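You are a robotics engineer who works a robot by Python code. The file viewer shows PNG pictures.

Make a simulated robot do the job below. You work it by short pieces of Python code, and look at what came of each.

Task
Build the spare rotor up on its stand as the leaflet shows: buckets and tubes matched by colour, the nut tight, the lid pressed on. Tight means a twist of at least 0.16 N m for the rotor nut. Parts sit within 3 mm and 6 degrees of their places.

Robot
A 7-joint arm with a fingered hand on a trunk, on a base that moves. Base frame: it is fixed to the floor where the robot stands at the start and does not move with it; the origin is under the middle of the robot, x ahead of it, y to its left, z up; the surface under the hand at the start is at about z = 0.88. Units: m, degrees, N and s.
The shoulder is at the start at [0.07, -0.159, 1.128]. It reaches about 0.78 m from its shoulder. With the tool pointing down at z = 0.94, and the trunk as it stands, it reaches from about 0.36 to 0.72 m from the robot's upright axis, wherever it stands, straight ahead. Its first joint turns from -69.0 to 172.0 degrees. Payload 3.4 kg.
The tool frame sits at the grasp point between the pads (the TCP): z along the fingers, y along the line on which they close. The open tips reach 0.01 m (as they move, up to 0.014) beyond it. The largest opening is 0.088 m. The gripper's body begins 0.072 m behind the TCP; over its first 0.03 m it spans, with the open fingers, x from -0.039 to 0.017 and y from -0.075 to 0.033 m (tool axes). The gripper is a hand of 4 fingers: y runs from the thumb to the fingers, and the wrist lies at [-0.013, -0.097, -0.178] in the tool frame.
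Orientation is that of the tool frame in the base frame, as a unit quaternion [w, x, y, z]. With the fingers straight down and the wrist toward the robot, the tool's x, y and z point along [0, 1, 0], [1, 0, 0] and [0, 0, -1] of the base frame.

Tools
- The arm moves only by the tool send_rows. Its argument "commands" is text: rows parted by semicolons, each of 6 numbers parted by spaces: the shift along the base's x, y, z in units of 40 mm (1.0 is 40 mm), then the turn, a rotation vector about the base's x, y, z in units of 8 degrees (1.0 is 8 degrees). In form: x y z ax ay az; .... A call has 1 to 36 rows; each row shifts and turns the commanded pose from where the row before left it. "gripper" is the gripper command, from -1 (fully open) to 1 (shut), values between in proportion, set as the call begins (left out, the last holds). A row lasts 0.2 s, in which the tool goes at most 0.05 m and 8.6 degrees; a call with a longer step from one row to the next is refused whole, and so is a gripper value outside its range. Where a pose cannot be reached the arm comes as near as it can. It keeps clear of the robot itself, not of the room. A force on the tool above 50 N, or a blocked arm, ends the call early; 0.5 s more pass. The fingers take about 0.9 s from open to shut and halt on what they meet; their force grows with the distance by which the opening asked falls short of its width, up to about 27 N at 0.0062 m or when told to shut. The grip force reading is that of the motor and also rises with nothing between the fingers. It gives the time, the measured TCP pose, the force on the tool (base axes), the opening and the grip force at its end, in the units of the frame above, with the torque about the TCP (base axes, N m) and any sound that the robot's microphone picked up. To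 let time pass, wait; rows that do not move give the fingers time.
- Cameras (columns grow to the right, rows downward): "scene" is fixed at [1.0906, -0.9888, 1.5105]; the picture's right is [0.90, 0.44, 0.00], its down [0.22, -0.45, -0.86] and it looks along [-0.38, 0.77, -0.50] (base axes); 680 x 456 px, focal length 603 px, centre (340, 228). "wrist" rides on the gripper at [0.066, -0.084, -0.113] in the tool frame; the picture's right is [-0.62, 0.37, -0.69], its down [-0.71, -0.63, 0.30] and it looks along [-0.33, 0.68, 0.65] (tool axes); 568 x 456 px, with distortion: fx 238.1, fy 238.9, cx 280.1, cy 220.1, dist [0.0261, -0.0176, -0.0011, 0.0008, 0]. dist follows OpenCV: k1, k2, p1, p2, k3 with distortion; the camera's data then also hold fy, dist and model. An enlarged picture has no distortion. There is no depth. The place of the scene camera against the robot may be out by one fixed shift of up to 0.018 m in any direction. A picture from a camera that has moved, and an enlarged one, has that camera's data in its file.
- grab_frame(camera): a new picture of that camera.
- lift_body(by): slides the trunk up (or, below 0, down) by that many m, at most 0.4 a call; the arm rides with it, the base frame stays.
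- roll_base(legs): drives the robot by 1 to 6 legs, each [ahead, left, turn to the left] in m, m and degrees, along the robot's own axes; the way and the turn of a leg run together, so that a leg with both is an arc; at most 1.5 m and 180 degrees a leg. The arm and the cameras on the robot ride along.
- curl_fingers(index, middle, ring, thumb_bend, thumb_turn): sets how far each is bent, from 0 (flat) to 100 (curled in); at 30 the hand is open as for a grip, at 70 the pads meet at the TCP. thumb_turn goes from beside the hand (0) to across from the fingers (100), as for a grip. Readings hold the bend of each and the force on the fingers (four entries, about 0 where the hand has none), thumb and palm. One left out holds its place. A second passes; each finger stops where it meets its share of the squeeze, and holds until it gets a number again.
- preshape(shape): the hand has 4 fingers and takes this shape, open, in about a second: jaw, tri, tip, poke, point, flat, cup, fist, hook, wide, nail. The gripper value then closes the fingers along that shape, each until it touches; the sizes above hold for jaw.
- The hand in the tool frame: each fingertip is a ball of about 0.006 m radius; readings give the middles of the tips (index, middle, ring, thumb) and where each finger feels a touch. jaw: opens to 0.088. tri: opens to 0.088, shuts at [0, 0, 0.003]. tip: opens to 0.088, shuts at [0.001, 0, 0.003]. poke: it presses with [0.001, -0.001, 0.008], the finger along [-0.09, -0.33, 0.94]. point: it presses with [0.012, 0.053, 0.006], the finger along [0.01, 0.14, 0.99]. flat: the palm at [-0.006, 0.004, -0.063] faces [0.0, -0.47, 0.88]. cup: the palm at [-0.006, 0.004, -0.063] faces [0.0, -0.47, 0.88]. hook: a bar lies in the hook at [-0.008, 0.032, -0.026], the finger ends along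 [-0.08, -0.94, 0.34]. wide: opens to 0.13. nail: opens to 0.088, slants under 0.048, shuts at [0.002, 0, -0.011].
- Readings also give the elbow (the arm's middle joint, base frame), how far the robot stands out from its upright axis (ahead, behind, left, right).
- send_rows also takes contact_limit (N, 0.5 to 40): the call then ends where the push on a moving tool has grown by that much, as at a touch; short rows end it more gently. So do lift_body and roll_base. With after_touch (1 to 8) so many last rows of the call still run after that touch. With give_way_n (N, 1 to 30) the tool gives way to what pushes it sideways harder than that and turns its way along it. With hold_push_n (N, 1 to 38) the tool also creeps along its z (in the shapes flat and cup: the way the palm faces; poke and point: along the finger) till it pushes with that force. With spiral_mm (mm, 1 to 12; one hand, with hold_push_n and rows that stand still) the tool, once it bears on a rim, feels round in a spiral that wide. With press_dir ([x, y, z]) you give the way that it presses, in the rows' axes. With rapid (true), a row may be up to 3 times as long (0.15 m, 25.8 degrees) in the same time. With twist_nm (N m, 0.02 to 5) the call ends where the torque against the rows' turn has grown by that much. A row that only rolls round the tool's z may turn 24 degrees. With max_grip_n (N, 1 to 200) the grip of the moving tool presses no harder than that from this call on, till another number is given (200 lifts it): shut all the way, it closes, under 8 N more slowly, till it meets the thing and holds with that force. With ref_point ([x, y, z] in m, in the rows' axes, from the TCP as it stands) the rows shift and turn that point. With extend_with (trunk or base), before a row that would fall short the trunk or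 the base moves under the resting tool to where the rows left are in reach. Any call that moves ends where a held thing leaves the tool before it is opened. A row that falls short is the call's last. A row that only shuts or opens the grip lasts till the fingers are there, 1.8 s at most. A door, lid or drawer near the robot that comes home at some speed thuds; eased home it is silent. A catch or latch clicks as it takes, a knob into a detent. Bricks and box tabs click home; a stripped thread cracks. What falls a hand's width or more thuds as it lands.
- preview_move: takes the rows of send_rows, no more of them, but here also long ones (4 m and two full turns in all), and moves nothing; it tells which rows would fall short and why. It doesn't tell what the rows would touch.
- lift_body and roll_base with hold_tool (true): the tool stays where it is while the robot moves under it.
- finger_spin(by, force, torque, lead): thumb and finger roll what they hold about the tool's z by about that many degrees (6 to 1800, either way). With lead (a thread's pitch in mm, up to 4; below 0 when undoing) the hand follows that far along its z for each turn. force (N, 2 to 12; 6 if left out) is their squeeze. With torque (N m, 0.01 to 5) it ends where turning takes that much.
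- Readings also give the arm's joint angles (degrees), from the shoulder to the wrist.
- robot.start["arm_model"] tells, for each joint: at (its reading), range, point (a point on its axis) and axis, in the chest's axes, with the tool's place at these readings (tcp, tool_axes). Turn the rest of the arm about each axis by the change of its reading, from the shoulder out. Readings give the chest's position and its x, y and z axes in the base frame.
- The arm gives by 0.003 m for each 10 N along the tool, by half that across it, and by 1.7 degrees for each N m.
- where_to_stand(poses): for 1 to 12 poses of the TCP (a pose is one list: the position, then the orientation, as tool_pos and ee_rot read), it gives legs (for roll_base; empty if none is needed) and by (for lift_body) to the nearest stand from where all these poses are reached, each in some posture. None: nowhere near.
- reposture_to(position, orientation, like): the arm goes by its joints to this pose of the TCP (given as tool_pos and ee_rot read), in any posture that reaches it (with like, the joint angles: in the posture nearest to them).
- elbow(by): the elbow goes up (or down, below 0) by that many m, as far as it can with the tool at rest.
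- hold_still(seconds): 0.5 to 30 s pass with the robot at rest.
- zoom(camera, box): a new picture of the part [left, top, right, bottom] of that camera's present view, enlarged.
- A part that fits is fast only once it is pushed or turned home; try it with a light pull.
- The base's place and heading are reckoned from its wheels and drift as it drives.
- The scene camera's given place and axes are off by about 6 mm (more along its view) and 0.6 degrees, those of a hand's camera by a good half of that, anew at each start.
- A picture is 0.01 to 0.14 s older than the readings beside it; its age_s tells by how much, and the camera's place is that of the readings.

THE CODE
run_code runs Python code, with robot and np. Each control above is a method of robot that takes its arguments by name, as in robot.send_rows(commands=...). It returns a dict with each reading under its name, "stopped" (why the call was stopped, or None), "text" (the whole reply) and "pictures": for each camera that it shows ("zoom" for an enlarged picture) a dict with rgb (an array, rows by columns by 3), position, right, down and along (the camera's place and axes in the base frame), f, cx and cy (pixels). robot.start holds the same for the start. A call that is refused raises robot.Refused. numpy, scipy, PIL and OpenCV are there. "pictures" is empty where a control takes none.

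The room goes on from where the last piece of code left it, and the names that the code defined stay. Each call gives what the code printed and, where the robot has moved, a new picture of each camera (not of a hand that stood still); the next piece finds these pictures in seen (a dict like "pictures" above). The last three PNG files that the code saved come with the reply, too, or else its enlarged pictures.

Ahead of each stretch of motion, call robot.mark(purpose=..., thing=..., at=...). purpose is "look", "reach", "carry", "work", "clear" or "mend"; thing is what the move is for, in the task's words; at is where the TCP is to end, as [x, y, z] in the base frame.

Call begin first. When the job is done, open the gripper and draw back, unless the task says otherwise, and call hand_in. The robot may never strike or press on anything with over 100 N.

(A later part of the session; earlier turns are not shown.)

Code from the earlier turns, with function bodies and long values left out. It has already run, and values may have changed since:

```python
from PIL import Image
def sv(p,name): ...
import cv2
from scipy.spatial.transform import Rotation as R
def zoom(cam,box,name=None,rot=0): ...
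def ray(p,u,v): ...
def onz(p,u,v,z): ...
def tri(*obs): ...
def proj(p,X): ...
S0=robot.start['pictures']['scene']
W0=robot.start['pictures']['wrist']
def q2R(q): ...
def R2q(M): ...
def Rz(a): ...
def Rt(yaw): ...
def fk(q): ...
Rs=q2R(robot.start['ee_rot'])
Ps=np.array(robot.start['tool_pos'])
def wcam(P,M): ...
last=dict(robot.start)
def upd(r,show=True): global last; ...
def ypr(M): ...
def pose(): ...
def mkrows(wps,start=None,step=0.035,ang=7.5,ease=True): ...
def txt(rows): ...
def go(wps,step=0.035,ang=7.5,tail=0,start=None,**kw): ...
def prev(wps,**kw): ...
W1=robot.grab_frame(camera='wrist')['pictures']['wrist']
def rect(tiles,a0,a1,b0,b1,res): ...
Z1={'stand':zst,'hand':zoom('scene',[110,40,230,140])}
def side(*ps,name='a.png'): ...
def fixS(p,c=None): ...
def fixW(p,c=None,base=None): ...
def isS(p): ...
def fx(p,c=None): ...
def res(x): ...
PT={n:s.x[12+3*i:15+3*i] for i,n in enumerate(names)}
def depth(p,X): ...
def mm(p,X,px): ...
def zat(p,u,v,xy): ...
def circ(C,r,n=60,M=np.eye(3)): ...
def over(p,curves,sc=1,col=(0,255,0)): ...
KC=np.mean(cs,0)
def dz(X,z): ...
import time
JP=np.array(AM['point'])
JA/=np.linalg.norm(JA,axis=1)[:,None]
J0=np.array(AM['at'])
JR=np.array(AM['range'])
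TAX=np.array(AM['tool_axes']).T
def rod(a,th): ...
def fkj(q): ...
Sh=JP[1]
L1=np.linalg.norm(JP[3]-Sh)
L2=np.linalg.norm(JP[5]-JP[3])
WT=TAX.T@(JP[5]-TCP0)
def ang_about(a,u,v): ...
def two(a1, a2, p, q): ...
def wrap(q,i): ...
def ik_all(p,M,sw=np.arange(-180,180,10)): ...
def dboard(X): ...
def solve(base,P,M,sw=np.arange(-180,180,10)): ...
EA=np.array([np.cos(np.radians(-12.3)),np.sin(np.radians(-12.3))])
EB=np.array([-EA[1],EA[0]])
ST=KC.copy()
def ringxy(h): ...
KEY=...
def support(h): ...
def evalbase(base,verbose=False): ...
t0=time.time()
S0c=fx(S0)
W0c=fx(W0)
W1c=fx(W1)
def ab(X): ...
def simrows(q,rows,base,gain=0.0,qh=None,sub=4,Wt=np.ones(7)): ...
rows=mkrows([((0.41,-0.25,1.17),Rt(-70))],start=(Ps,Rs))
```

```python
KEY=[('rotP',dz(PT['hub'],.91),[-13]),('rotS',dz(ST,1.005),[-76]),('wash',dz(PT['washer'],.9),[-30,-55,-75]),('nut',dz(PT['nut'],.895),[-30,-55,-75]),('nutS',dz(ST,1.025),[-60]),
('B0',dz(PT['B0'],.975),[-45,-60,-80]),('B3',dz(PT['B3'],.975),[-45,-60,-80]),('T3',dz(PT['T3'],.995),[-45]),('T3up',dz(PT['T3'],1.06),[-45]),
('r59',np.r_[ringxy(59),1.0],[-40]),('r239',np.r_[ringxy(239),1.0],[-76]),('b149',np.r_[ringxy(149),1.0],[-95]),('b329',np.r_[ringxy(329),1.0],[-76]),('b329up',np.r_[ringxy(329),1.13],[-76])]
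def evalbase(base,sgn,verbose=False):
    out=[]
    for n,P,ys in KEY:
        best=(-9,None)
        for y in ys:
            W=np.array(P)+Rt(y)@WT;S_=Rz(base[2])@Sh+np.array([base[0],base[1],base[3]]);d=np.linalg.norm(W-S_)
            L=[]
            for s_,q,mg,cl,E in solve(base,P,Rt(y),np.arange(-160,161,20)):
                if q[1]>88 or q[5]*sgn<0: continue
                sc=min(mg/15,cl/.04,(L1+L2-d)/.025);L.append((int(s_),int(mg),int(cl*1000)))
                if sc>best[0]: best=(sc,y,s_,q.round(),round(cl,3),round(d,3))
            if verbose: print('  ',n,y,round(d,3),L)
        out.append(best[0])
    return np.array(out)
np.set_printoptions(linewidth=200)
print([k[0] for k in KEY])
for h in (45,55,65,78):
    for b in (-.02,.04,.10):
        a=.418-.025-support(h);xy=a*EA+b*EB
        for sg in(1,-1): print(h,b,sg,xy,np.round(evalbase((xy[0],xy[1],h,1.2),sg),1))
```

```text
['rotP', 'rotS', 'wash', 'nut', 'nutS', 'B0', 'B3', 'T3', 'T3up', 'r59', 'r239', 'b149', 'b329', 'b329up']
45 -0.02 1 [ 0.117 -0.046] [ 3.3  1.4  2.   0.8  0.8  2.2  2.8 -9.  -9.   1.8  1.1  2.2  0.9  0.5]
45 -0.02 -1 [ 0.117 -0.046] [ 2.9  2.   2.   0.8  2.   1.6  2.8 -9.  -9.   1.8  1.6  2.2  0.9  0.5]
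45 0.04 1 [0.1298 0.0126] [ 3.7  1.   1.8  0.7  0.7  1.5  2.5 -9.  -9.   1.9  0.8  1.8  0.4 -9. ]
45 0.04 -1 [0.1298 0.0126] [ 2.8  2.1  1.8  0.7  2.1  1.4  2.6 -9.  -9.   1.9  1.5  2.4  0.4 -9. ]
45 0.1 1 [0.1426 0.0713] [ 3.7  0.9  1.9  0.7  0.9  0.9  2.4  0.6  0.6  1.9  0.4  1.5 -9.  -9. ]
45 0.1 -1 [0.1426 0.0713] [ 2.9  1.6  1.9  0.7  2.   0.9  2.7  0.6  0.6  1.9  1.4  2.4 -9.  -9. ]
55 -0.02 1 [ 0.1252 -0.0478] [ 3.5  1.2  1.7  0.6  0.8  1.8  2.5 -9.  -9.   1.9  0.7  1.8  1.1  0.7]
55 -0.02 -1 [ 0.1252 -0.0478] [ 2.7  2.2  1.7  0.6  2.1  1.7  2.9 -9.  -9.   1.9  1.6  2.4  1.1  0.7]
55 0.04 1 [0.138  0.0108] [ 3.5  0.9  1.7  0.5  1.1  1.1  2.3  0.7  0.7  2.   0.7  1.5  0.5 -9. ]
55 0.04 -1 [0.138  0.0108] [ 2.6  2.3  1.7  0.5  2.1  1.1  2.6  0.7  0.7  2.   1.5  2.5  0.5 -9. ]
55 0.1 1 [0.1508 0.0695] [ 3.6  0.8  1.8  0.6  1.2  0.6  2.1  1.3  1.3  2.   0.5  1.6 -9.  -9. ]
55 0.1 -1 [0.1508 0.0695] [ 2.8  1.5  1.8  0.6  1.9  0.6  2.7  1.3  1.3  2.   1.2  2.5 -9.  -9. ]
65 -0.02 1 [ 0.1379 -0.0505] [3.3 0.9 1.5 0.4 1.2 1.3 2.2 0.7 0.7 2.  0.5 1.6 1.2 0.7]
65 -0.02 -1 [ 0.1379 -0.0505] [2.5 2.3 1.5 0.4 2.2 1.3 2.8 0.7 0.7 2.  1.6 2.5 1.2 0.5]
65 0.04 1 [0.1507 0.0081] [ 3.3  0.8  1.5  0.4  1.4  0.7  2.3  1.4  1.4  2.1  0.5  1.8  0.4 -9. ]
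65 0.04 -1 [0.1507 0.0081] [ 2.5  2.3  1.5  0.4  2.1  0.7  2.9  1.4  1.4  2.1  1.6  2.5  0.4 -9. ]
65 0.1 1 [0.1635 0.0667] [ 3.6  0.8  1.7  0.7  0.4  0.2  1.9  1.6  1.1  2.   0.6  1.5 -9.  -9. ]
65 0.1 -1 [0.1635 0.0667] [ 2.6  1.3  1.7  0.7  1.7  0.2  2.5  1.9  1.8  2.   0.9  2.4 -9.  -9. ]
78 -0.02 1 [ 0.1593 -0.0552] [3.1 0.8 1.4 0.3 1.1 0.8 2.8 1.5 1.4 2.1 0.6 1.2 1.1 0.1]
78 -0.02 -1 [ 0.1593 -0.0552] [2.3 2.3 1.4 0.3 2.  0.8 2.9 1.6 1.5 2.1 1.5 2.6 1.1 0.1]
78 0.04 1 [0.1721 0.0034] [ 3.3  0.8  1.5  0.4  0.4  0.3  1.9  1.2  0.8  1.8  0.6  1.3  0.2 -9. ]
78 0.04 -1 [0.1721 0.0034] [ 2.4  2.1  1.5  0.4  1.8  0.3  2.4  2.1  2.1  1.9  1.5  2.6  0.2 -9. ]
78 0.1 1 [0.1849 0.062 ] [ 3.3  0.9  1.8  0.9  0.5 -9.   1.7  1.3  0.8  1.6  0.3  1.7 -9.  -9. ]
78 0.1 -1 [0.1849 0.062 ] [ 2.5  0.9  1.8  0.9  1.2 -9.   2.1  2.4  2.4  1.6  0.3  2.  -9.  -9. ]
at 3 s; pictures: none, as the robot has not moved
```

```python
for h,b in((70,-.03),):
    a=.418-.025-support(h);xy=a*EA+b*EB;base=(xy[0],xy[1],h,1.21);print(base,a)
    print(evalbase(base,-1,True).round(1))
for n,P,y in(('nut',dz(PT['nut'],.895),-55),('b329up',np.r_[ringxy(329),1.12],-76),('rotS',dz(ST,1.005),-76),('T3',dz(PT['T3'],1),-45),('B0',dz(PT['B0'],.975),-60)):
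    print(n)
    for s_,q,mg,cl,E in solve(base,P,Rt(y),np.arange(-160,161,20)):
        if q[5]<0: print('  ',s_,q.round(),round(mg),round(cl,3),ab(E))
```

```text
120, 22, 120), (-100, 22, 120), (-80, 22, 120), (-60, 22, 120), (-20, 7, 120)]
   nut -30 0.23 []
   nut -55 0.239 [(-160, 1, 74), (-140, 1, 74), (-120, 1, 74), (-100, 1, 74), (-80, 1, 74), (-60, 1, 74), (100, 1, 74), (160, 1, 74)]
   nut -75 0.259 [(-160, 6, 85), (-140, 6, 85), (-120, 6, 85), (-100, 6, 85), (-80, 6, 85), (-60, 6, 85), (-20, 6, 85), (0, 0, 85)]
   nutS -60 0.48 [(-160, 20, 29), (-140, 29, 49), (-120, 41, 64), (-100, 54, 76), (-80, 45, 83), (-60, 28, 88), (-40, 4, 90), (120, 6, -22)]
   B0 -45 0.255 [(-140, 5, 264), (-60, 5, 264), (-40, 5, 264), (0, 1, 264), (20, 4, 264)]
   B0 -60 0.28 [(-140, 10, 272), (-120, 1, 272), (-80, 1, 272), (-60, 8, 272), (-40, 10, 272), (-20, 10, 272), (0, 6, 272), (20, 2, 272)]
   B0 -80 0.313 [(-140, 8, 280), (-120, 6, 280), (-100, 3, 280), (-80, 5, 280), (-60, 12, 280), (-40, 18, 280), (-20, 18, 280), (0, 9, 280)]
   B3 -45 0.375 [(-160, 7, 251), (-140, 23, 282), (-120, 29, 282), (-100, 28, 282), (-80, 30, 282), (-60, 33, 282), (-40, 33, 282), (-20, 31, 282), (0, 18, 282), (20, 3, 251), (100, 0, 22)]
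   B3 -60 0.397 [(-160, 4, 253), (-140, 21, 284), (-120, 31, 290), (-100, 30, 290), (-80, 31, 290), (-60, 36, 290), (-40, 39, 290), (-20, 34, 290), (0, 22, 288), (20, 9, 255)]
   B3 -80 0.43 [(-140, 14, 282), (-120, 31, 290), (-100, 34, 290), (-80, 36, 290), (-60, 40, 290), (-40, 47, 290), (-20, 37, 290), (0, 26, 285), (20, 15, 252), (40, 2, 202)]
   T3 -45 0.552 [(-160, 9, 216), (-140, 26, 235), (-120, 42, 249), (-100, 42, 258), (-80, 42, 263), (-60, 42, 262), (-40, 42, 256), (-20, 42, 244), (0, 42, 227), (20, 40, 204), (40, 38, 178), (60, 42, 153), (80, 40, 134), (100, 33, 127), (120, 8, 133)]
   T3up -45 0.551 [(-140, 15, 240), (-120, 32, 254), (-100, 42, 264), (-80, 42, 269), (-60, 42, 269), (-40, 42, 264), (-20, 41, 254), (0, 34, 238), (20, 28, 218), (40, 23, 193), (60, 23, 167), (80, 31, 145), (100, 29, 134), (120, 22, 136)]
   r59 -40 0.474 [(-160, 10, 42), (-140, 23, 57), (-120, 35, 69), (-100, 44, 76), (-80, 52, 81), (-60, 36, 83), (-40, 10, 83), (120, 10, -31), (140, 3, -36)]
   r239 -76 0.495 [(-160, 23, 18), (-140, 34, 33), (-120, 46, 46), (-100, 59, 56), (-80, 48, 64), (-60, 22, 68), (120, 7, -31)]
   b149 -95 0.472 [(-160, 12, 64), (-140, 26, 79), (-120, 40, 89), (-100, 55, 97), (-80, 56, 100), (-60, 41, 100), (-40, 17, 99)]
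   b329 -76 0.542 [(-160, 30, 41), (-140, 39, 57), (-120, 48, 71), (-100, 48, 81), (-80, 48, 87), (-60, 17, 90), (120, 4, -31), (160, 0, -3)]
   b329up -76 0.55 [(160, 1, 27)]
[2.3 2.4 1.5 0.4 2.1 1.2 3.1 0.9 0.9 2.1 1.6 2.5 1.3 0.1]
nut
   -160 [ 22.  -9. -87. 142. 144. -92.  10.] 2 0.074 [0.2658 0.1089 0.9498]
   -140 [ 40.  -6. -76. 142. 140. -81.  -6.] 2 0.074 [0.2946 0.1865 0.9868]
   -120 [ 58.   1. -68. 142. 139. -69. -22.] 2 0.074 [0.3366 0.2433 1.0436]
   -100 [ 74.  11. -62. 142. 142. -58. -40.] 2 0.074 [0.3868 0.2727 1.1132]
   -80 [ 89.  22. -59. 142. 149. -49. -61.] 2 0.074 [0.4391 0.2709 1.1873]
   -60 [106.  33. -59. 142. 162. -43. -87.] 2 0.074 [0.4871 0.2382 1.257 ]
   -20 [ -45.  133.  127.  142. -154.  -43. -140.] 2 0.074 [0.5485 0.0992 1.3508]
   0 [ -16.  127.  112.  142. -143.  -50. -165.] 2 0.074 [0.5546 0.0096 1.3636]
   40 [  48.  134.   70.  142. -141.  -70.  157.] 2 0.074 [ 0.5136 -0.1569  1.3137]
   60 [  72.  144.   59.  142. -145.  -80.  140.] 2 0.074 [ 0.4716 -0.2138  1.257 ]
   100 [ -64.   22. -130.  142. -162. -108.  110.] 2 0.074 [ 0.3692 -0.2413  1.1132]
   160 [ -16.   -6. -109.  142.  162. -109.   47.] 2 0.074 [ 0.2597 -0.0696  0.9498]
b329up
   -160 [  9.  87. -71.  46. 126. -94.  25.] 21 0.056 [ 0.5926 -0.0343  1.1731]
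   -140 [  79.   91. -129.   46.  117.  -88.   17.] 18 0.08 [ 0.5979 -0.0088  1.1879]
   -80 [-53. 108.  58.  46.  63. -61.  28.] 13 0.133 [0.5941 0.0232 1.2679]
   -60 [-34. 113.  59.  46.  42. -55.  34.] 32 0.142 [0.5868 0.0146 1.2957]
   -40 [-19. 116.  62.  46.  19. -52.  42.] 31 0.147 [ 0.5777 -0.0027  1.3183]
   -20 [ -5. 120.  68.  46.  -5. -51.  52.] 27 0.148 [ 0.5679 -0.0268  1.3331]
   0 [  8. 122.  74.  46. -28. -53.  61.] 25 0.144 [ 0.5586 -0.0548  1.3382]
   20 [ 21. 124.  81.  46. -49. -58.  69.] 23 0.136 [ 0.5509 -0.0833  1.3331]
   40 [ 33. 125.  89.  46. -69. -65.  73.] 22 0.124 [ 0.5456 -0.1088  1.3183]
   60 [ 45. 124.  97.  46. -87. -73.  75.] 23 0.108 [ 0.5436 -0.1283  1.2957]
   80 [  57.  123.  105.   46. -104.  -81.   74.] 24 0.087 [ 0.5449 -0.1394  1.2679]
   100 [  69.  121.  113.   46. -121.  -89.   71.] 26 0.064 [ 0.5495 -0.1408  1.2383]
   120 [  80.  118.  122.   46. -138.  -96.   65.] 19 0.041 [ 0.5567 -0.1323  1.2106]
   140 [  91.  115.  131.   46. -157. -101.   57.] 7 0.024 [ 0.5658 -0.1149  1.1879]
   160 [ -48.   78.  -52.   46.  162. -103.   43.] 2 0.021 [ 0.5756 -0.0908  1.1731]
rotS
   -160 [ 13.  62. -76.  73. 131. -94.  22.] 21 0.049 [ 0.5553 -0.0006  1.0593]
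   -140 [ 33.  65. -76.  73. 117. -83.  13.] 32 0.066 [0.5693 0.0413 1.0848]
   -120 [ 55.  68. -79.  73. 105. -70.   7.] 45 0.079 [0.5807 0.0721 1.1238]
   -100 [ 80.  71. -85.  73.  93. -56.   3.] 59 0.088 [0.5883 0.088  1.1716]
   -80 [107.  72. -94.  73.  80. -42.   2.] 53 0.094 [0.591  0.0872 1.2225]
   -60 [ 135.   72. -103.   73.   62.  -29.    8.] 35 0.096 [0.5886 0.0697 1.2704]
   -40 [ 161.   71. -110.   73.   26.  -18.   33.] 9 0.096 [0.5813 0.0377 1.3093]
   -40 [-40. 117.  86.  73.  26. -27.  40.] 26 0.096 [0.5813 0.0377 1.3093]
   -20 [-15. 120.  80.  73. -14. -27.  67.] 27 0.092 [ 0.5701 -0.005   1.3348]
   0 [  8. 123.  77.  73. -47. -34.  86.] 24 0.085 [ 0.5561 -0.0533  1.3436]
   20 [ 28. 127.  77.  73. -70. -45.  95.] 20 0.075 [ 0.5413 -0.1012  1.3348]
   40 [ 46. 130.  79.  73. -88. -56.  97.] 17 0.06 [ 0.5273 -0.1431  1.3093]
   60 [  63.  132.   82.   73. -103.  -68.   95.] 15 0.041 [ 0.5158 -0.1739  1.2704]
   80 [  80.  134.   86.   73. -117.  -79.   91.] 13 0.016 [ 0.5082 -0.1898  1.2225]
   100 [  96.  135.   90.   73. -132.  -89.   83.] 12 -0.012 [ 0.5055 -0.189   1.1716]
   120 [ -55.   53.  -90.   73. -157. -104.   76.] 7 -0.035 [ 0.5079 -0.1715  1.1238]
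   120 [ 112.  135.   95.   73. -148.  -96.   74.] 12 -0.035 [ 0.5079 -0.1715  1.1238]
T3
   -160 [  64.   56. -138.   44.  135.  -88.   35.] 9 0.217 [0.5585 0.1324 1.1185]
   -140 [  71.   53. -121.   44.  116.  -78.   28.] 26 0.236 [0.5511 0.1556 1.1325]
   -120 [  79.   51. -105.   44.   97.  -67.   25.] 42 0.25 [0.5463 0.1731 1.1541]
   -100 [ 87.  50. -90.  44.  78. -56.  25.] 42 0.259 [0.5445 0.1827 1.1805]
   -80 [ 95.  50. -75.  44.  56. -46.  31.] 42 0.264 [0.5461 0.1833 1.2086]
   -60 [104.  52. -62.  44.  29. -40.  42.] 42 0.263 [0.5508 0.1747 1.235 ]
   -40 [112.  55. -48.  44.  -1. -37.  57.] 42 0.258 [0.5581 0.1581 1.2566]
   -20 [119.  59. -36.  44. -29. -40.  71.] 42 0.246 [0.567  0.1354 1.2706]
   0 [126.  64. -23.  44. -53. -46.  80.] 42 0.228 [0.5766 0.1094 1.2755]
   20 [131.  70. -10.  44. -73. -54.  85.] 39 0.206 [0.5856 0.0831 1.2706]
   40 [133.  76.   5.  44. -90. -61.  86.] 37 0.18 [0.593  0.0599 1.2566]
   60 [ 129.   81.   25.   44. -105.  -68.   84.] 41 0.154 [0.5979 0.0424 1.235 ]
   80 [ 110.   84.   57.   44. -116.  -75.   81.] 40 0.135 [0.5996 0.0328 1.2086]
   100 [  80.   82.  101.   44. -128.  -82.   79.] 33 0.127 [0.5981 0.0322 1.1805]
   120 [  61.   78.  137.   44. -144.  -90.   75.] 10 0.133 [0.5933 0.0408 1.1541]
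B0
   -140 [  42.  -13. -124.  133.   99. -100.   26.] 10 0.273 [0.2599 0.1901 0.9962]
   -120 [  59.  -21. -109.  133.   92.  -80.   24.] 2 0.273 [0.2286 0.2385 1.0616]
   -80 [ 98. -22. -74. 133.  75. -42.  29.] 1 0.273 [0.2309 0.2843 1.2269]
   -60 [116. -14. -60. 133.  57. -24.  42.] 9 0.273 [0.2642 0.2761 1.307 ]
   -40 [130.  -3. -48. 133.  -0. -13.  95.] 11 0.273 [0.3143 0.2476 1.3723]
   -20 [141.  11. -40. 133. -61. -23. 151.] 11 0.273 [0.3753 0.2023 1.415 ]
   0 [151.  26. -35. 133. -81. -40. 165.] 7 0.273 [0.4398 0.1456 1.4298]
   20 [161.  42. -32. 133. -91. -58. 169.] 3 0.273 [0.5    0.0844 1.415 ]
   80 [  34.  101.  133.  133. -100. -111.  166.] 4 0.073 [ 0.5899 -0.0552  1.2269]
at 3 s; pictures: none, as the robot has not moved
```

```python
from scipy.optimize import brentq
def frame(u,w):
    a=w/np.linalg.norm(w);b=u-a*(a@u);b/=np.linalg.norm(b);return np.stack([a,b,np.cross(a,b)],1)
def wq4(q4): return JP[3]+rod(JA[3],np.radians(q4-J0[3]))@(JP[5]-JP[3])-Sh
_q4=np.linspace(14,150,600);_d=np.array([np.linalg.norm(wq4(x)) for x in _q4]);print(_d.max(),_q4[_d.argmax()],np.interp(144,_q4,_d))
def ik_all(p,M,sw=np.arange(-180,180,10)):
    W=p+M@WT;d=np.linalg.norm(W-Sh)
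    if d>_d[0] or d<_d[-1]: return []
    q4=np.interp(-d,-_d,_q4);t4=q4-J0[3];F0_=frame(JP[3]-Sh,wq4(q4));R4=rod(JA[3],np.radians(t4))
    n=(W-Sh)/d;upv=np.array([0,0,1.])-n*n[2];upv/=np.linalg.norm(upv);rt=np.cross(n,upv);out=[]
    for s_ in sw:
        R13=frame(np.cos(np.radians(s_))*upv+np.sin(np.radians(s_))*rt,n)@F0_.T;E=Sh+R13@(JP[3]-Sh)
        Rw=(R13@R4).T@M@TAX.T
        for t1,t2 in two(JA[0],JA[1],JA[2],R13@JA[2]):
            R12=rod(JA[0],np.radians(t1))@rod(JA[1],np.radians(t2));t3=ang_about(JA[2],JA[3],R12.T@R13@JA[3])
            for t5,t6 in two(JA[4],JA[5],JA[6],Rw@JA[6]):
                R56=rod(JA[4],np.radians(t5))@rod(JA[5],np.radians(t6));v=np.cross(JA[6],[0,1,0.3]);t7=ang_about(JA[6],v,R56.T@Rw@v)
                q=np.array([wrap(J0[i]+t,i) for i,t in enumerate((t1,t2,t3,t4,t5,t6,t7))])
                mg=np.minimum(q-JR[:,0],JR[:,1]-q).min()
                if mg>0: out.append((s_,q,mg,E,W))
    return out
for s_,q,mg,cl,E in solve((0.002,-.002,0,last['chest position'][2]),*pose(),sw=[60,62,65]): print(s_,q.round(1),E)
KEY=[('rotP',dz(PT['hub'],.91),[-13]),('rotS',dz(ST,1.005),[-76]),('rotUp',dz(ST,1.09),[-76]),('wash',dz(PT['washer'],.9),[-30,-75]),('nut',dz(PT['nut'],.895),[-75,-95]),
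('B0',dz(PT['B0'],.975),[-76,-95]),('B3',dz(PT['B3'],.975),[-76]),('T3',dz(PT['T3'],.995),[-45]),
('r59',np.r_[ringxy(59),1.0],[-40]),('r239',np.r_[ringxy(239),1.12],[-76]),('b149',np.r_[ringxy(149),1.12],[-95]),('b329',np.r_[ringxy(329),1.0],[-76]),('b329up',np.r_[ringxy(329),1.125],[-76]),('lid',dz(PT['knob'],.912),[-76])]
xy=.17*EA-.07*EB;base=(xy[0],xy[1],77.7,1.21);print(base)
for sg in(1,-1): print(sg);print(evalbase(base,sg,True).round(1))
```

```text
0.5747244712688913 14.0 0.23146577226483445
60 [ 165.4   47.2   42.   111.8  -78.7 -105.4  108.8] [ 0.1432 -0.3513  1.3211]
60 [165.4  47.2  42.  111.8 101.3 105.4 -71.2] [ 0.1432 -0.3513  1.3211]
60 [ -14.6  132.8 -138.   111.8  -78.7 -105.4  108.8] [ 0.1432 -0.3513  1.3211]
60 [ -14.6  132.8 -138.   111.8  101.3  105.4  -71.2] [ 0.1432 -0.3513  1.3211]
62 [ 163.7   48.4   44.3  111.8  -79.8 -107.   109.1] [ 0.1472 -0.3551  1.3157]
62 [163.7  48.4  44.3 111.8 100.2 107.  -70.9] [ 0.1472 -0.3551  1.3157]
62 [ -16.3  131.6 -135.7  111.8  -79.8 -107.   109.1] [ 0.1472 -0.3551  1.3157]
62 [ -16.3  131.6 -135.7  111.8  100.2  107.   -70.9] [ 0.1472 -0.3551  1.3157]
65 [ 160.9   50.2   48.   111.8  -81.4 -109.4  109.5] [ 0.1533 -0.3603  1.3074]
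65 [160.9  50.2  48.  111.8  98.6 109.4 -70.5] [ 0.1533 -0.3603  1.3074]
65 [ -19.1  129.8 -132.   111.8  -81.4 -109.4  109.5] [ 0.1533 -0.3603  1.3074]
65 [ -19.1  129.8 -132.   111.8   98.6  109.4  -70.5] [ 0.1533 -0.3603  1.3074]
(np.float64(0.15118562061474647), np.float64(-0.10460835587721448), 77.7, 1.21)
1
   rotP -13 0.419 [(-160, 3, 142), (-140, 17, 149), (-120, 31, 149), (-100, 43, 149), (-80, 46, 149), (-60, 46, 149), (-40, 44, 149), (-20, 21, 140), (120, 16, -9), (140, 24, 10), (160, 9, 44)]
   rotS -76 0.481 [(-160, 20, 48), (-140, 12, 66), (-120, 7, 79), (-100, 5, 88), (-80, 7, 95), (-60, 16, 97), (-40, 3, 97), (120, 2, -33), (140, 13, -37), (160, 13, -16)]
   rotUp -76 0.484 [(-160, 16, 47), (-140, 9, 77), (-120, 4, 101), (-100, 4, 120), (-80, 7, 132), (-60, 15, 139), (-40, 2, 142), (140, 5, -15), (160, 5, -20)]
   wash -30 0.287 [(-140, 12, 67), (-120, 12, 67), (-100, 12, 67), (-80, 12, 67), (-60, 12, 67), (-40, 12, 67), (-20, 12, 67), (120, 11, 39), (140, 12, 50), (160, 12, 66)]
   wash -75 0.325 [(-160, 19, 120), (-140, 21, 120), (-120, 14, 120), (-100, 7, 120), (-80, 1, 120), (-40, 21, 120), (-20, 21, 120)]
   nut -75 0.254 [(-160, 4, 85), (-140, 4, 85), (-120, 4, 85), (-100, 1, 85), (-60, 4, 85), (-40, 4, 85), (-20, 4, 85), (0, 1, 85)]
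   nut -95 0.282 [(-160, 9, 94), (-140, 11, 94), (-120, 11, 94), (-100, 11, 94), (-80, 11, 94), (-60, 11, 94), (-20, 11, 94), (0, 3, 94)]
   B0 -76 0.314 [(-140, 8, 275), (-120, 0, 275), (-80, 0, 275), (-60, 7, 275), (-20, 7, 275), (0, 18, 275), (20, 7, 271)]
   B0 -95 0.343 [(-120, 6, 275), (-100, 4, 275), (-80, 6, 275), (-60, 12, 275), (0, 18, 275), (20, 9, 268)]
   B3 -76 0.426 [(-160, 2, 239), (-140, 16, 267), (-120, 30, 275), (-100, 28, 275), (-80, 30, 275), (-60, 16, 275), (-20, 8, 275), (0, 22, 272), (20, 8, 242)]
   T3 -45 0.55 [(-160, 25, 203), (-140, 32, 222), (-120, 30, 237), (-100, 30, 246), (-80, 34, 250), (-60, 19, 250), (-20, 0, 233), (0, 24, 216), (20, 26, 194), (40, 15, 169), (60, 2, 143), (160, 6, 158)]
   r59 -40 0.461 [(-140, 6, 57), (-120, 16, 69), (-100, 25, 76), (-80, 31, 82), (-60, 35, 84), (-40, 14, 84), (120, 3, -35), (140, 19, -35), (160, 14, -20)]
   r239 -76 0.487 [(-160, 10, 21), (-140, 3, 55), (-80, 0, 129), (-60, 8, 137), (-40, 2, 137), (140, 2, 6), (160, 5, -17)]
   b149 -95 0.466 [(-160, 5, 69), (-140, 17, 102), (-120, 19, 120), (-100, 21, 120), (-80, 28, 120), (-60, 16, 120)]
   b329 -76 0.529 [(-160, 27, 42), (-140, 21, 60), (-120, 17, 75), (-100, 17, 85), (-80, 19, 92), (-60, 27, 96), (120, 1, -36), (140, 15, -33), (160, 23, -13)]
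   b329up -76 0.536 [(-160, 21, 49), (-140, 17, 78), (-120, 14, 103), (-100, 14, 125), (-80, 15, 140), (-60, 13, 151), (160, 10, 4)]
   lid -76 0.315 [(-160, 7, 194), (-140, 13, 194), (-120, 12, 194), (-100, 15, 194), (-80, 18, 194), (-60, 18, 194), (-20, 18, 194), (0, 18, 194)]
[3.1 1.2 1.1 1.4 0.8 1.3 2.  1.  2.1 0.5 1.9 1.8 1.2 1.3]
-1
   rotP -13 0.419 [(-140, 8, 149), (-120, 18, 149), (-100, 26, 149), (-80, 32, 149), (-60, 36, 149), (-40, 35, 149), (-20, 21, 140), (120, 14, -9), (140, 4, 10)]
   rotS -76 0.481 [(-160, 24, 48), (-140, 34, 66), (-120, 45, 79), (-100, 57, 88), (-80, 58, 95), (-60, 40, 97), (-40, 13, 97), (120, 2, -33)]
   rotUp -76 0.484 [(-160, 16, 47), (-140, 26, 77), (-120, 37, 101), (-100, 47, 120), (-80, 37, 132), (-60, 30, 139), (-40, 10, 142)]
   wash -30 0.287 [(-140, 6, 67), (-120, 11, 67), (-100, 12, 67), (-80, 12, 67), (-60, 9, 67), (-40, 0, 67), (120, 2, 39)]
   wash -75 0.325 [(-160, 19, 120), (-140, 21, 120), (-120, 21, 120), (-100, 21, 120), (-80, 21, 120), (-60, 21, 120), (-40, 0, 120)]
   nut -75 0.254 [(-160, 4, 85), (-140, 4, 85), (-120, 4, 85), (-100, 4, 85), (-80, 4, 85), (-60, 4, 85), (-40, 1, 85), (-20, 4, 85), (0, 1, 85)]
   nut -95 0.282 [(-160, 9, 94), (-140, 11, 94), (-120, 11, 94), (-100, 11, 94), (-80, 11, 94), (-60, 11, 94), (-40, 11, 94)]
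   B0 -76 0.314 [(-140, 8, 275), (-120, 0, 275), (-80, 0, 275), (-60, 7, 275), (-40, 18, 275), (-20, 18, 275), (0, 15, 275), (20, 4, 271)]
   B0 -95 0.343 [(-120, 6, 275), (-100, 4, 275), (-80, 6, 275), (-60, 12, 275), (-40, 22, 275), (-20, 25, 275), (0, 13, 275)]
   B3 -76 0.426 [(-160, 2, 239), (-140, 16, 267), (-120, 30, 275), (-100, 28, 275), (-80, 30, 275), (-60, 35, 275), (-40, 42, 275), (-20, 35, 275), (0, 22, 272), (20, 8, 242)]
   T3 -45 0.55 [(-160, 25, 203), (-140, 35, 222), (-120, 43, 237), (-100, 43, 246), (-80, 43, 250), (-60, 43, 250), (-40, 43, 245), (-20, 43, 233), (0, 36, 216), (20, 26, 194), (40, 15, 169), (60, 2, 143)]
   r59 -40 0.461 [(-160, 6, 42), (-140, 19, 57), (-120, 32, 69), (-100, 44, 76), (-80, 55, 82), (-60, 41, 84), (-40, 14, 84), (120, 3, -35), (140, 6, -35)]
   r239 -76 0.487 [(-160, 15, 21), (-140, 24, 55), (-120, 35, 86), (-100, 36, 111), (-80, 22, 129), (-60, 18, 137), (-40, 2, 137)]
   b149 -95 0.466 [(-160, 5, 69), (-140, 17, 102), (-120, 30, 120), (-100, 40, 120), (-80, 34, 120), (-60, 32, 120), (-40, 14, 120)]
   b329 -76 0.529 [(-160, 27, 42), (-140, 39, 60), (-120, 48, 75), (-100, 55, 85), (-80, 55, 92), (-60, 33, 96), (-40, 2, 96), (120, 1, -36)]
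   b329up -76 0.536 [(-160, 21, 49), (-140, 28, 78), (-120, 37, 103), (-100, 24, 125), (-80, 15, 140), (-60, 13, 151)]
   lid -76 0.315 [(-160, 7, 194), (-140, 13, 194), (-120, 12, 194), (-100, 15, 194), (-80, 18, 194), (-60, 18, 194), (-40, 18, 194), (-20, 16, 194), (0, 3, 194)]
[2.4 2.4 3.  1.4 0.8 1.7 2.8 1.  2.1 2.5 2.7 1.8 1.5 1.3]
at 3 s; pictures: none, as the robot has not moved
```

```python
robot.mark(purpose='reach',thing='rotor',at=[0.812,-0.145,0.91])
upd(robot.lift_body(by=0.085))
tg=.085*EA-.07*EB;th=np.radians(77.7)
V=np.array([[np.sin(th),-(1-np.cos(th))],[1-np.cos(th),np.sin(th)]])/th
leg=np.linalg.solve(V,tg-np.array(last['robot x, y, heading'][:2]));print(tg,leg)
r=upd(robot.roll_base(legs=[[float(leg[0]),float(leg[1]),77.7]]));print(r['text'])
```

```text
t 5.0 stop None P [0.4105, -0.2495, 1.2547] yaw/tilt [-70.1   0.2  -0.2] F [-0.8, 0.1, -0.2] T [0.02, 0.03, 0.0] gap 0.0875 grip 0.1 ff [0.0, 0.1, 0.0, 0.1, 0.0, 0.0] q [162.2, 48.7, 46.4, 111.4, 99.8, 108.3, -70.6] elb [0.1505, -0.3548, 1.3959]
[ 0.0681 -0.0865] [-0.0022 -0.1212]
t 8.9 stop None P [0.3896, 0.2708, 1.255] yaw/tilt [ 9.2  0.1 -0.2] F [0.1, 0.1, -0.5] T [-0.01, 0.01, 0.02] gap 0.0875 grip 0.1 ff [0.0, 0.0, 0.0, 0.0, 0.0, 0.0] q [162.2, 48.6, 46.4, 111.3, 99.9, 108.3, -70.6] elb [0.447, -0.0041, 1.3985]
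time_s: 8.9
tool_pos: [0.3896, 0.2708, 1.255]
ee_rot: [0.001, 0.648, 0.762, -0.002]
force: [0.1, 0.1, -0.5]
wrist_torque: [-0.01, 0.01, 0.02]
finger_gap: 0.0875
grip_force: 0.1
shape: jaw
bend: [30.0, 30.0, 30.0, 30.0, 97.0]
finger forces: [0.0, 0.0, 0.0, 0.0, 0.0, 0.0]
fingertips: [[0.005, 0.049, 0.0026], [-0.0093, 0.0504, 0.0035], [-0.0235, 0.0498, -0.0001], [-0.0006, -0.0502, 0.0007]]
joint angles: [162.2, 48.6, 46.4, 111.3, 99.9, 108.3, -70.6]
elbow: [0.447, -0.0041, 1.3985]
trunk travel left (down, up): [-0.835, 0.005]
robot x, y, heading: [0.0688, -0.0859, 79.5]
stands out: [0.458, 0.232, 0.252, 0.433]
chest position: [0.07, -0.0871, 1.2125]
chest axes: [[0.1862, 0.9825, -0.0001], [-0.9825, 0.1862, 0.0013], [0.0013, -0.0001, 1.0]]
at 9 s; pictures: scene, wrist
```

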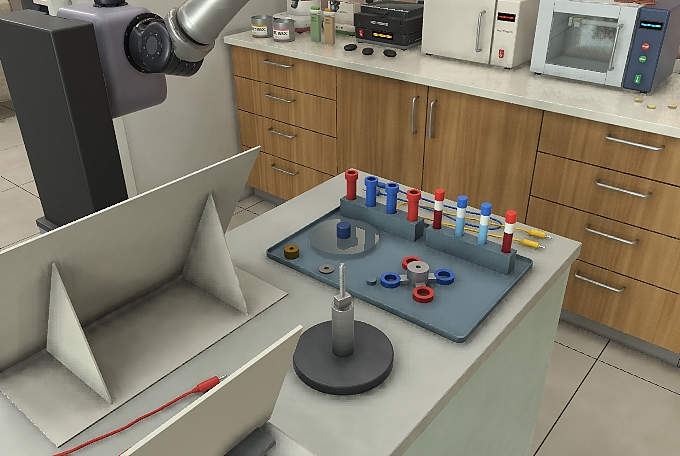

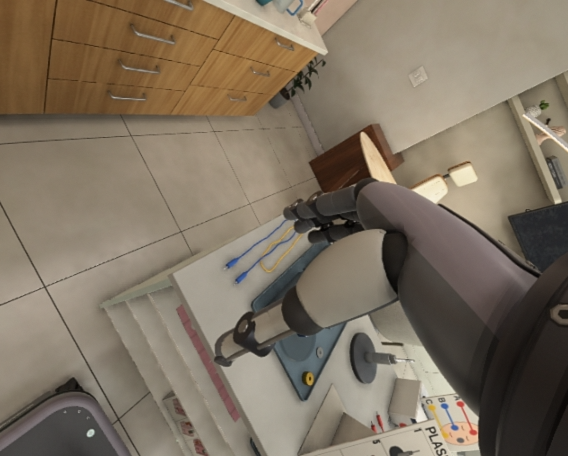

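```python
W2=robot.grab_frame(camera='wrist')['pictures']['wrist'];W2c=fx(W2)
z=fx(zoom('wrist',[270,320,420,440]))
im1=over(z,[circ(PT['nut'],.014),circ(PT['washer'],.014),circ(dz(ST,1.0514),.004),circ(dz(ST,.9834),.016)])
z2_=fx(zoom('wrist',[0,230,290,456]))
def fromab(a,b,z): return np.r_[a*EA+b*EB,z]
cs=[np.array([fromab(.418,b,zz) for b in np.linspace(-.3,.32,20)]) for zz in(0,.88)]+[np.array([fromab(.418,.32,zz) for zz in(0,.88)])]
side(im1,over(z2_,cs),name='a.png')
for zz in(0,.05,.1,.2): print(zz,'wheel',ab(onz(W2c,74,378,zz)),ab(onz(W2c,82,389,zz)),'side',ab(onz(W2c,135,456,zz)),ab(onz(W2c,100,405,zz)),'bench foot',ab(onz(W2c,101,306,zz)),ab(onz(W2c,178,445,zz)))
```

```text
0 wheel [0.2712 0.13   0.    ] [0.2754 0.0755 0.    ] side [ 0.3112 -0.287   0.    ] [ 0.2974 -0.0214  0.    ] bench foot [0.4529 0.3312 0.    ] [ 0.455  -0.4023  0.    ]
0.05 wheel [0.2694 0.1391 0.05  ] [0.2734 0.0866 0.05  ] side [ 0.308  -0.2626  0.05  ] [ 0.2947 -0.0067  0.05  ] bench foot [0.4445 0.3329 0.05  ] [ 0.4465 -0.3737  0.05  ]
0.1 wheel [0.2676 0.1482 0.1   ] [0.2715 0.0977 0.1   ] side [ 0.3047 -0.2383  0.1   ] [0.2919 0.0079 0.1   ] bench foot [0.436  0.3346 0.1   ] [ 0.438  -0.3452  0.1   ]
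0.2 wheel [0.2641 0.1663 0.2   ] [0.2677 0.1198 0.2   ] side [ 0.2982 -0.1896  0.2   ] [0.2865 0.0371 0.2   ] bench foot [0.4192 0.3381 0.2   ] [ 0.421 -0.288  0.2  ]
at 9 s; pictures: a.png
```

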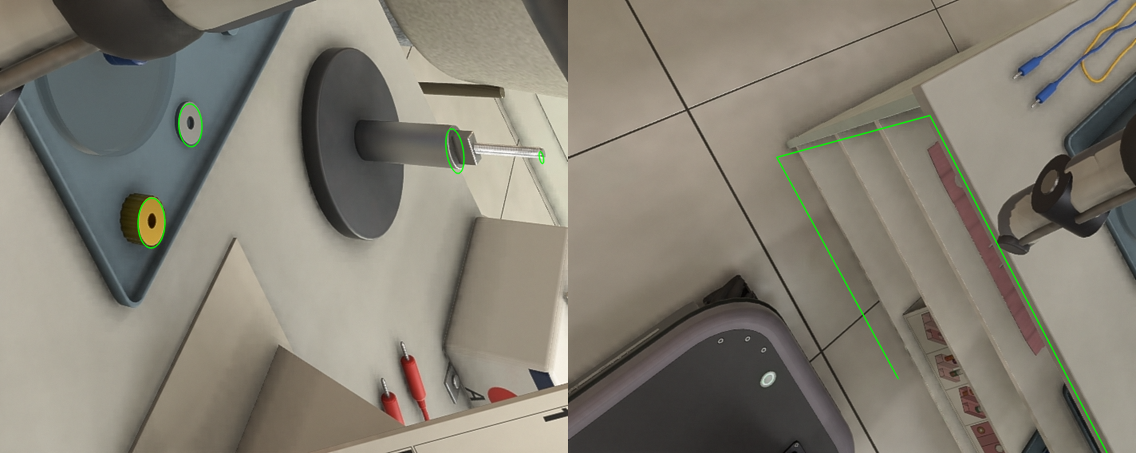

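```python
r=upd(robot.roll_base(legs=[[0.0,-0.09,-1.5]]));print(r['robot x, y, heading'],r['chest position'],r['chest axes'],ab(np.array(r['chest position'])))
def curbase():
    c=last['chest position'];a=last['chest axes'][0];return (c[0],c[1],np.degrees(np.arctan2(a[1],a[0])),c[2])
base=curbase()
def wfk(q,base):
    p,M,pts,_=fkj(q);Q=Rz(base[2]);o=np.array([base[0],base[1],base[3]]);return Q@p+o,Q@M,pts@Q.T+o
print(wfk(last['joint angles'],base)[0])
Pg=np.array([0.79,-0.14,1.07])
for s_,q,mg,cl,E in solve(base,Pg,Rt(-13),sw=[-90,-75,-60,-45]):
    if q[5]<0 and q[1]<90: print(s_,q.round(),round(mg),round(cl,3))
qg=[q for s_,q,mg,cl,E in solve(base,Pg,Rt(-13),sw=[-65]) if q[5]<0 and q[1]<90][0]
q0=np.array(last['joint angles']);P0=np.array(last['tool_pos'])
for t in np.linspace(0,1,9):
    p,M,pts=wfk(q0+(qg-q0)*t,base);u=(Pg-P0)/np.linalg.norm(Pg-P0);d=p-P0
    print(round(t,2),p,'off',np.linalg.norm(d-u*(d@u)).round(3),'z',M[:,2].round(2),'elb',pts[3],'wr',pts[5])
```

```text
t 10.8 stop None P [0.4858, 0.2457, 1.2541] yaw/tilt [ 7.8  0.2 -0.3] F [0.3, 0.1, 1.2] T [0.02, 0.0, -0.02] gap 0.0875 grip 0.0 ff [0.1, 0.0, 0.0, 0.0, 0.1, 0.1] q [162.2, 48.7, 46.4, 111.3, 99.8, 108.3, -70.7] elb [0.537, -0.0304, 1.3968]
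[0.1554, -0.1078, 77.9] [0.1576, -0.1034, 1.2127] [[0.2101, 0.9777, -0.0002], [-0.9777, 0.2101, 0.0016], [0.0016, -0.0001, 1.0]] [ 0.176  -0.0675  1.2127]
[0.484  0.2456 1.2568]
-90 [ 93.  31. -96. 110. 115. -70. -55.] 34 0.152
-75 [108.  29. -95. 110. 108. -59. -60.] 34 0.152
-60 [122.  28. -94. 110. 102. -47. -64.] 34 0.152
-45 [136.  28. -92. 110.  95. -35. -66.] 34 0.152
0.0 [0.484  0.2456 1.2568] off 0.003 z [ 0. -0. -1.] elb [ 0.5346 -0.0317  1.3981] wr [0.3896 0.221  1.4348]
0.12 [0.5108 0.2722 1.1423] off 0.112 z [-0.12 -0.08 -0.99] elb [ 0.5356 -0.0074  1.3904] wr [0.4391 0.2637 1.332 ]
0.25 [0.546  0.2563 1.0331] off 0.204 z [-0.23 -0.12 -0.97] elb [0.5368 0.0135 1.3802] wr [0.4941 0.2617 1.2292]
0.38 [0.5885 0.2045 0.9451] off 0.262 z [-0.3  -0.12 -0.95] elb [0.5379 0.031  1.3689] wr [0.5502 0.2192 1.1438]
0.5 [0.6366 0.1277 0.8906] off 0.279 z [-0.33 -0.09 -0.94] elb [0.5383 0.0458 1.3578] wr [0.6026 0.1469 1.0897]
0.62 [0.6866 0.0397 0.8771] off 0.254 z [-0.3  -0.05 -0.95] elb [0.5375 0.0589 1.3476] wr [0.6468 0.0599 1.075 ]
0.75 [ 0.7333 -0.044   0.9066] off 0.192 z [-0.22 -0.02 -0.97] elb [0.5352 0.0714 1.3385] wr [ 0.6787 -0.0251  1.1011]
0.88 [ 0.7701 -0.1081  0.9747] off 0.102 z [-0.12 -0.   -0.99] elb [0.5309 0.0845 1.3301] wr [ 0.6948 -0.0924  1.1625]
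1.0 [ 0.7898 -0.1399  1.0699] off 0.0 z [ 0. -0. -1.] elb [0.5244 0.0987 1.3215] wr [ 0.6926 -0.1304  1.2478]
at 11 s; pictures: scene, wrist
```

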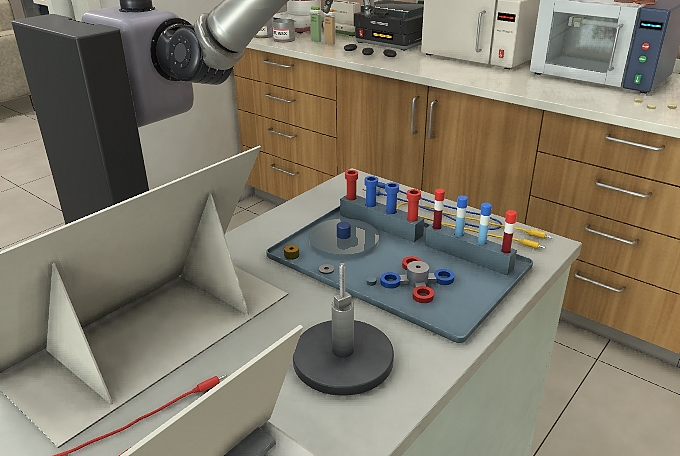

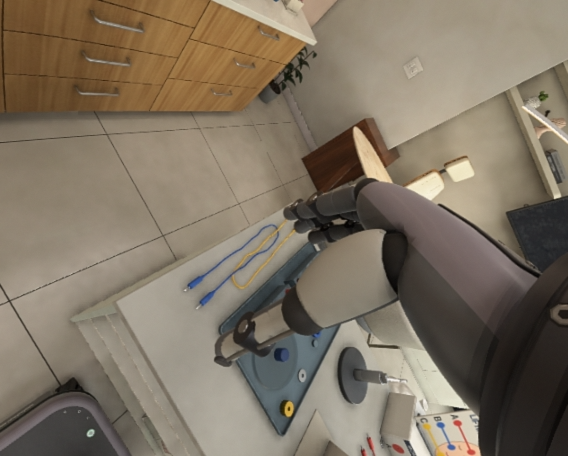

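```python
def pathinfo(q0,qg,n=11):
    ps=np.array([wfk(q0+(qg-q0)*t,base)[0] for t in np.linspace(0,1,n)]);a,b=ps[0],ps[-1];L=np.linalg.norm(b-a);u=(b-a)/max(L,1e-6)
    t=np.clip((ps-a)@u,0,L);off=np.linalg.norm(ps-a-t[:,None]*u,axis=1).max()
    return off,min(a[2],b[2])-ps[:,2].min(),ps[:,2].min()
out=[]
for x in(.6,.7,.8,.88):
  for y in(-.2,-.1,0,.1):
    for z in(1.05,1.12,1.2):
      for yaw in(-35,-13,10):
        for s_,q,mg,cl,E in solve(base,(x,y,z),Rt(yaw),sw=[-60,-40,-20,0]):
            if q[5]<-8 and q[1]<90 and mg>8:
                o,sk,zm=pathinfo(q0,q,7);out.append((max(o/.2,sk/.05),x,y,z,yaw,s_,round(o,3),round(sk,3),round(zm,3),q.round()))
out.sort(key=lambda t:t[0])
for o in out[:25]: print(o)
```

```text
(np.float64(0.7663806521555174), 0.8, 0.1, 1.05, 10, -20, np.float64(0.153), np.float64(0.027), np.float64(1.023), array([145.,  21., -58., 102.,  62., -12., -42.]))
(np.float64(0.7924414950423132), 0.7, 0.1, 1.12, 10, -20, np.float64(0.158), np.float64(0.031), np.float64(1.089), array([158.,  -1., -59., 123.,  42., -13., -21.]))
(np.float64(0.8790593844096944), 0.88, 0.1, 1.05, 10, -20, np.float64(0.176), np.float64(0.013), np.float64(1.037), array([138.,  33., -58.,  78.,  38., -20., -19.]))
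(np.float64(0.8884241385499284), 0.8, 0.1, 1.12, 10, -20, np.float64(0.178), np.float64(0.03), np.float64(1.09), array([151.,  15., -63.,  99.,  37., -20., -19.]))
(np.float64(0.946000024772829), 0.88, 0, 1.05, 10, -20, np.float64(0.189), np.float64(0.03), np.float64(1.02), array([147.,  38., -70.,  84.,  60., -22., -50.]))
(np.float64(0.9503178986615963), 0.7, 0, 1.12, -13, -20, np.float64(0.19), np.float64(0.028), np.float64(1.092), array([160.,  -1., -69., 129.,  11., -12.,  18.]))
(np.float64(0.9544610771164759), 0.88, 0.1, 1.05, -13, -40, np.float64(0.191), np.float64(0.037), np.float64(1.013), array([123.,  25., -63.,  74.,  33., -28.,  18.]))
(np.float64(0.9594468661389488), 0.8, 0.1, 1.05, -13, -40, np.float64(0.18), np.float64(0.048), np.float64(1.002), array([129.,  11., -63.,  98.,  44., -20.,   9.]))
(np.float64(0.9634341216661957), 0.88, 0.1, 1.12, 10, -20, np.float64(0.193), np.float64(0.022), np.float64(1.098), array([144.,  29., -63.,  75.,  29., -29., -12.]))
(np.float64(0.982034537725544), 0.7, 0.1, 1.05, -13, 0, np.float64(0.196), np.float64(0.003), np.float64(1.047), array([162.,  17., -42., 122., -78., -26., 116.]))
(np.float64(0.9915176581399369), 0.7, 0.1, 1.12, -13, -20, np.float64(0.198), np.float64(0.027), np.float64(1.093), array([157.,  -2., -53., 119., -17., -21.,  60.]))
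(np.float64(0.998944853417707), 0.7, 0.1, 1.05, -13, -40, np.float64(0.161), np.float64(0.05), np.float64(1.0), array([135.,  -6., -58., 122.,  55., -14.,   2.]))
(np.float64(1.0101094092669716), 0.8, 0.1, 1.2, 10, -20, np.float64(0.202), np.float64(0.047), np.float64(1.153), array([155.,  10., -66.,  92.,  25., -33.,  -8.]))
(np.float64(1.0249833911969468), 0.6, 0.1, 1.05, -35, -20, np.float64(0.205), np.float64(0.028), np.float64(1.022), array([154.,  -7., -35., 132., -36., -30., 115.]))
(np.float64(1.025459816162249), 0.7, 0.1, 1.05, -13, -20, np.float64(0.205), np.float64(0.017), np.float64(1.033), array([149.,   5., -49., 122., -41., -11.,  88.]))
(np.float64(1.0318221098309028), 0.7, 0, 1.12, -35, -20, np.float64(0.206), np.float64(0.042), np.float64(1.078), array([158.,  -0., -63., 124., -24., -26.,  75.]))
(np.float64(1.034860311046239), 0.88, 0, 1.12, 10, -20, np.float64(0.207), np.float64(0.043), np.float64(1.077), array([152.,  32., -75.,  82.,  46., -30., -37.]))
(np.float64(1.042342737914946), 0.7, 0.1, 1.05, -35, 0, np.float64(0.208), np.float64(0.012), np.float64(1.038), array([157.,  19., -37., 114., -60., -41., 120.]))
(np.float64(1.0476923876706863), 0.7, 0.1, 1.05, -35, -40, np.float64(0.21), np.float64(0.048), np.float64(1.002), array([133.,  -5., -56., 114.,  11., -26.,  65.]))
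(np.float64(1.0549001510608418), 0.7, 0, 1.05, -35, -20, np.float64(0.211), np.float64(0.033), np.float64(1.017), array([152.,   8., -59., 126., -45., -16., 101.]))
(np.float64(1.0555671342121438), 0.8, 0, 1.12, -13, -20, np.float64(0.211), np.float64(0.033), np.float64(1.087), array([154.,  15., -71., 105.,  13., -18.,  15.]))
(np.float64(1.0586150147238693), 0.88, -0.1, 1.05, 10, -20, np.float64(0.212), np.float64(0.042), np.float64(1.008), array([156.,  44., -85.,  83.,  69., -29., -68.]))
(np.float64(1.061331084593171), 0.88, 0.1, 1.2, 10, -20, np.float64(0.212), np.float64(0.033), np.float64(1.167), array([149.,  26., -66.,  67.,  23., -41.,  -6.]))
(np.float64(1.0642042663581475), 0.8, 0.1, 1.05, -13, -20, np.float64(0.213), np.float64(0.013), np.float64(1.037), array([142.,  19., -54.,  98., -15., -16.,  56.]))
(np.float64(1.0700395135506473), 0.7, 0.1, 1.12, -35, -20, np.float64(0.214), np.float64(0.042), np.float64(1.078), array([153.,   0., -49., 112., -24., -38.,  87.]))
at 11 s; pictures: none, as the robot has not moved
```

```python
cands=[]
for P in[(.78,.07,1.12),(.76,.08,1.12),(.8,.08,1.11),(.75,.05,1.12),(.8,.1,1.12)]:
  for yaw in(0,8):
    for s_,q,mg,cl,E in solve(base,P,Rt(yaw),sw=[-30,-25,-20]):
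        if q[5]<0 and q[1]<90:
            o=pathinfo(q0,q); 
            if o[0]<.187 and o[1]<.042: cands.append((P,yaw,s_,q,o));print(P,yaw,s_,q.round(),np.round(o,3))
P,yaw,s_,qg,o=min(cands,key=lambda c:(c[2],c[4][0]))
print('chosen',P,yaw,s_)
r=upd(robot.reposture_to(position=list(P),orientation=[float(v) for v in R2q(Rt(yaw))],like=[float(v) for v in qg]));print(r['text'][:300])
```

```text
(0.76, 0.08, 1.12) 0 -20 [154.   8. -62. 110.  21. -16.   5.] [0.185 0.028 1.092]
(0.76, 0.08, 1.12) 8 -20 [154.   8. -64. 111.  43. -17. -24.] [0.172 0.039 1.081]
(0.8, 0.08, 1.11) 0 -25 [147.  13. -65. 101.  35. -19.  -7.] [0.185 0.041 1.069]
(0.8, 0.08, 1.11) 8 -20 [151.  16. -64. 102.  41. -18. -23.] [0.177 0.035 1.075]
(0.75, 0.05, 1.12) 0 -20 [156.   7. -66. 115.  33. -15. -10.] [0.18  0.036 1.084]
(0.8, 0.1, 1.12) 8 -20 [150.  15. -62.  99.  33. -20. -13.] [0.18 0.03 1.09]
chosen (0.8, 0.08, 1.11) 0 -25
t 14.3 stop None P [0.8002, 0.0797, 1.1095] yaw/tilt [-0.2  0.   0.2] F [-0.6, -0.1, 0.7] T [-0.01, 0.02, 0.01] gap 0.0877 grip 0.0 ff [0.0, 0.1, 0.0, 0.1, 0.1, 0.0] q [146.8, 12.5, -65.0, 101.6, 35.9, -19.5, -7.5] elb [0.4427, 0.0652, 1.4286]
time_s: 14.3
tool_pos: [0.8002, 0.0797, 1.1095]
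ee_rot: [-0.001, 0.708, 0.706, 0.001]
force: [-0.6, -0.1, 0.7]
wrist_torque: [-0.01, 0.02, 0.01]
finger_gap: 0.0877
grip_force: 0.0
shape: jaw
bend: [30.0, 30.0, 30.0, 30.0, 97.0]
finger forces: [0.0, 0.1, 0.0, 0.1, 0.1, 0.0]
fingertips: [[0.005, 0.049
at 14 s; pictures: scene, wrist
```

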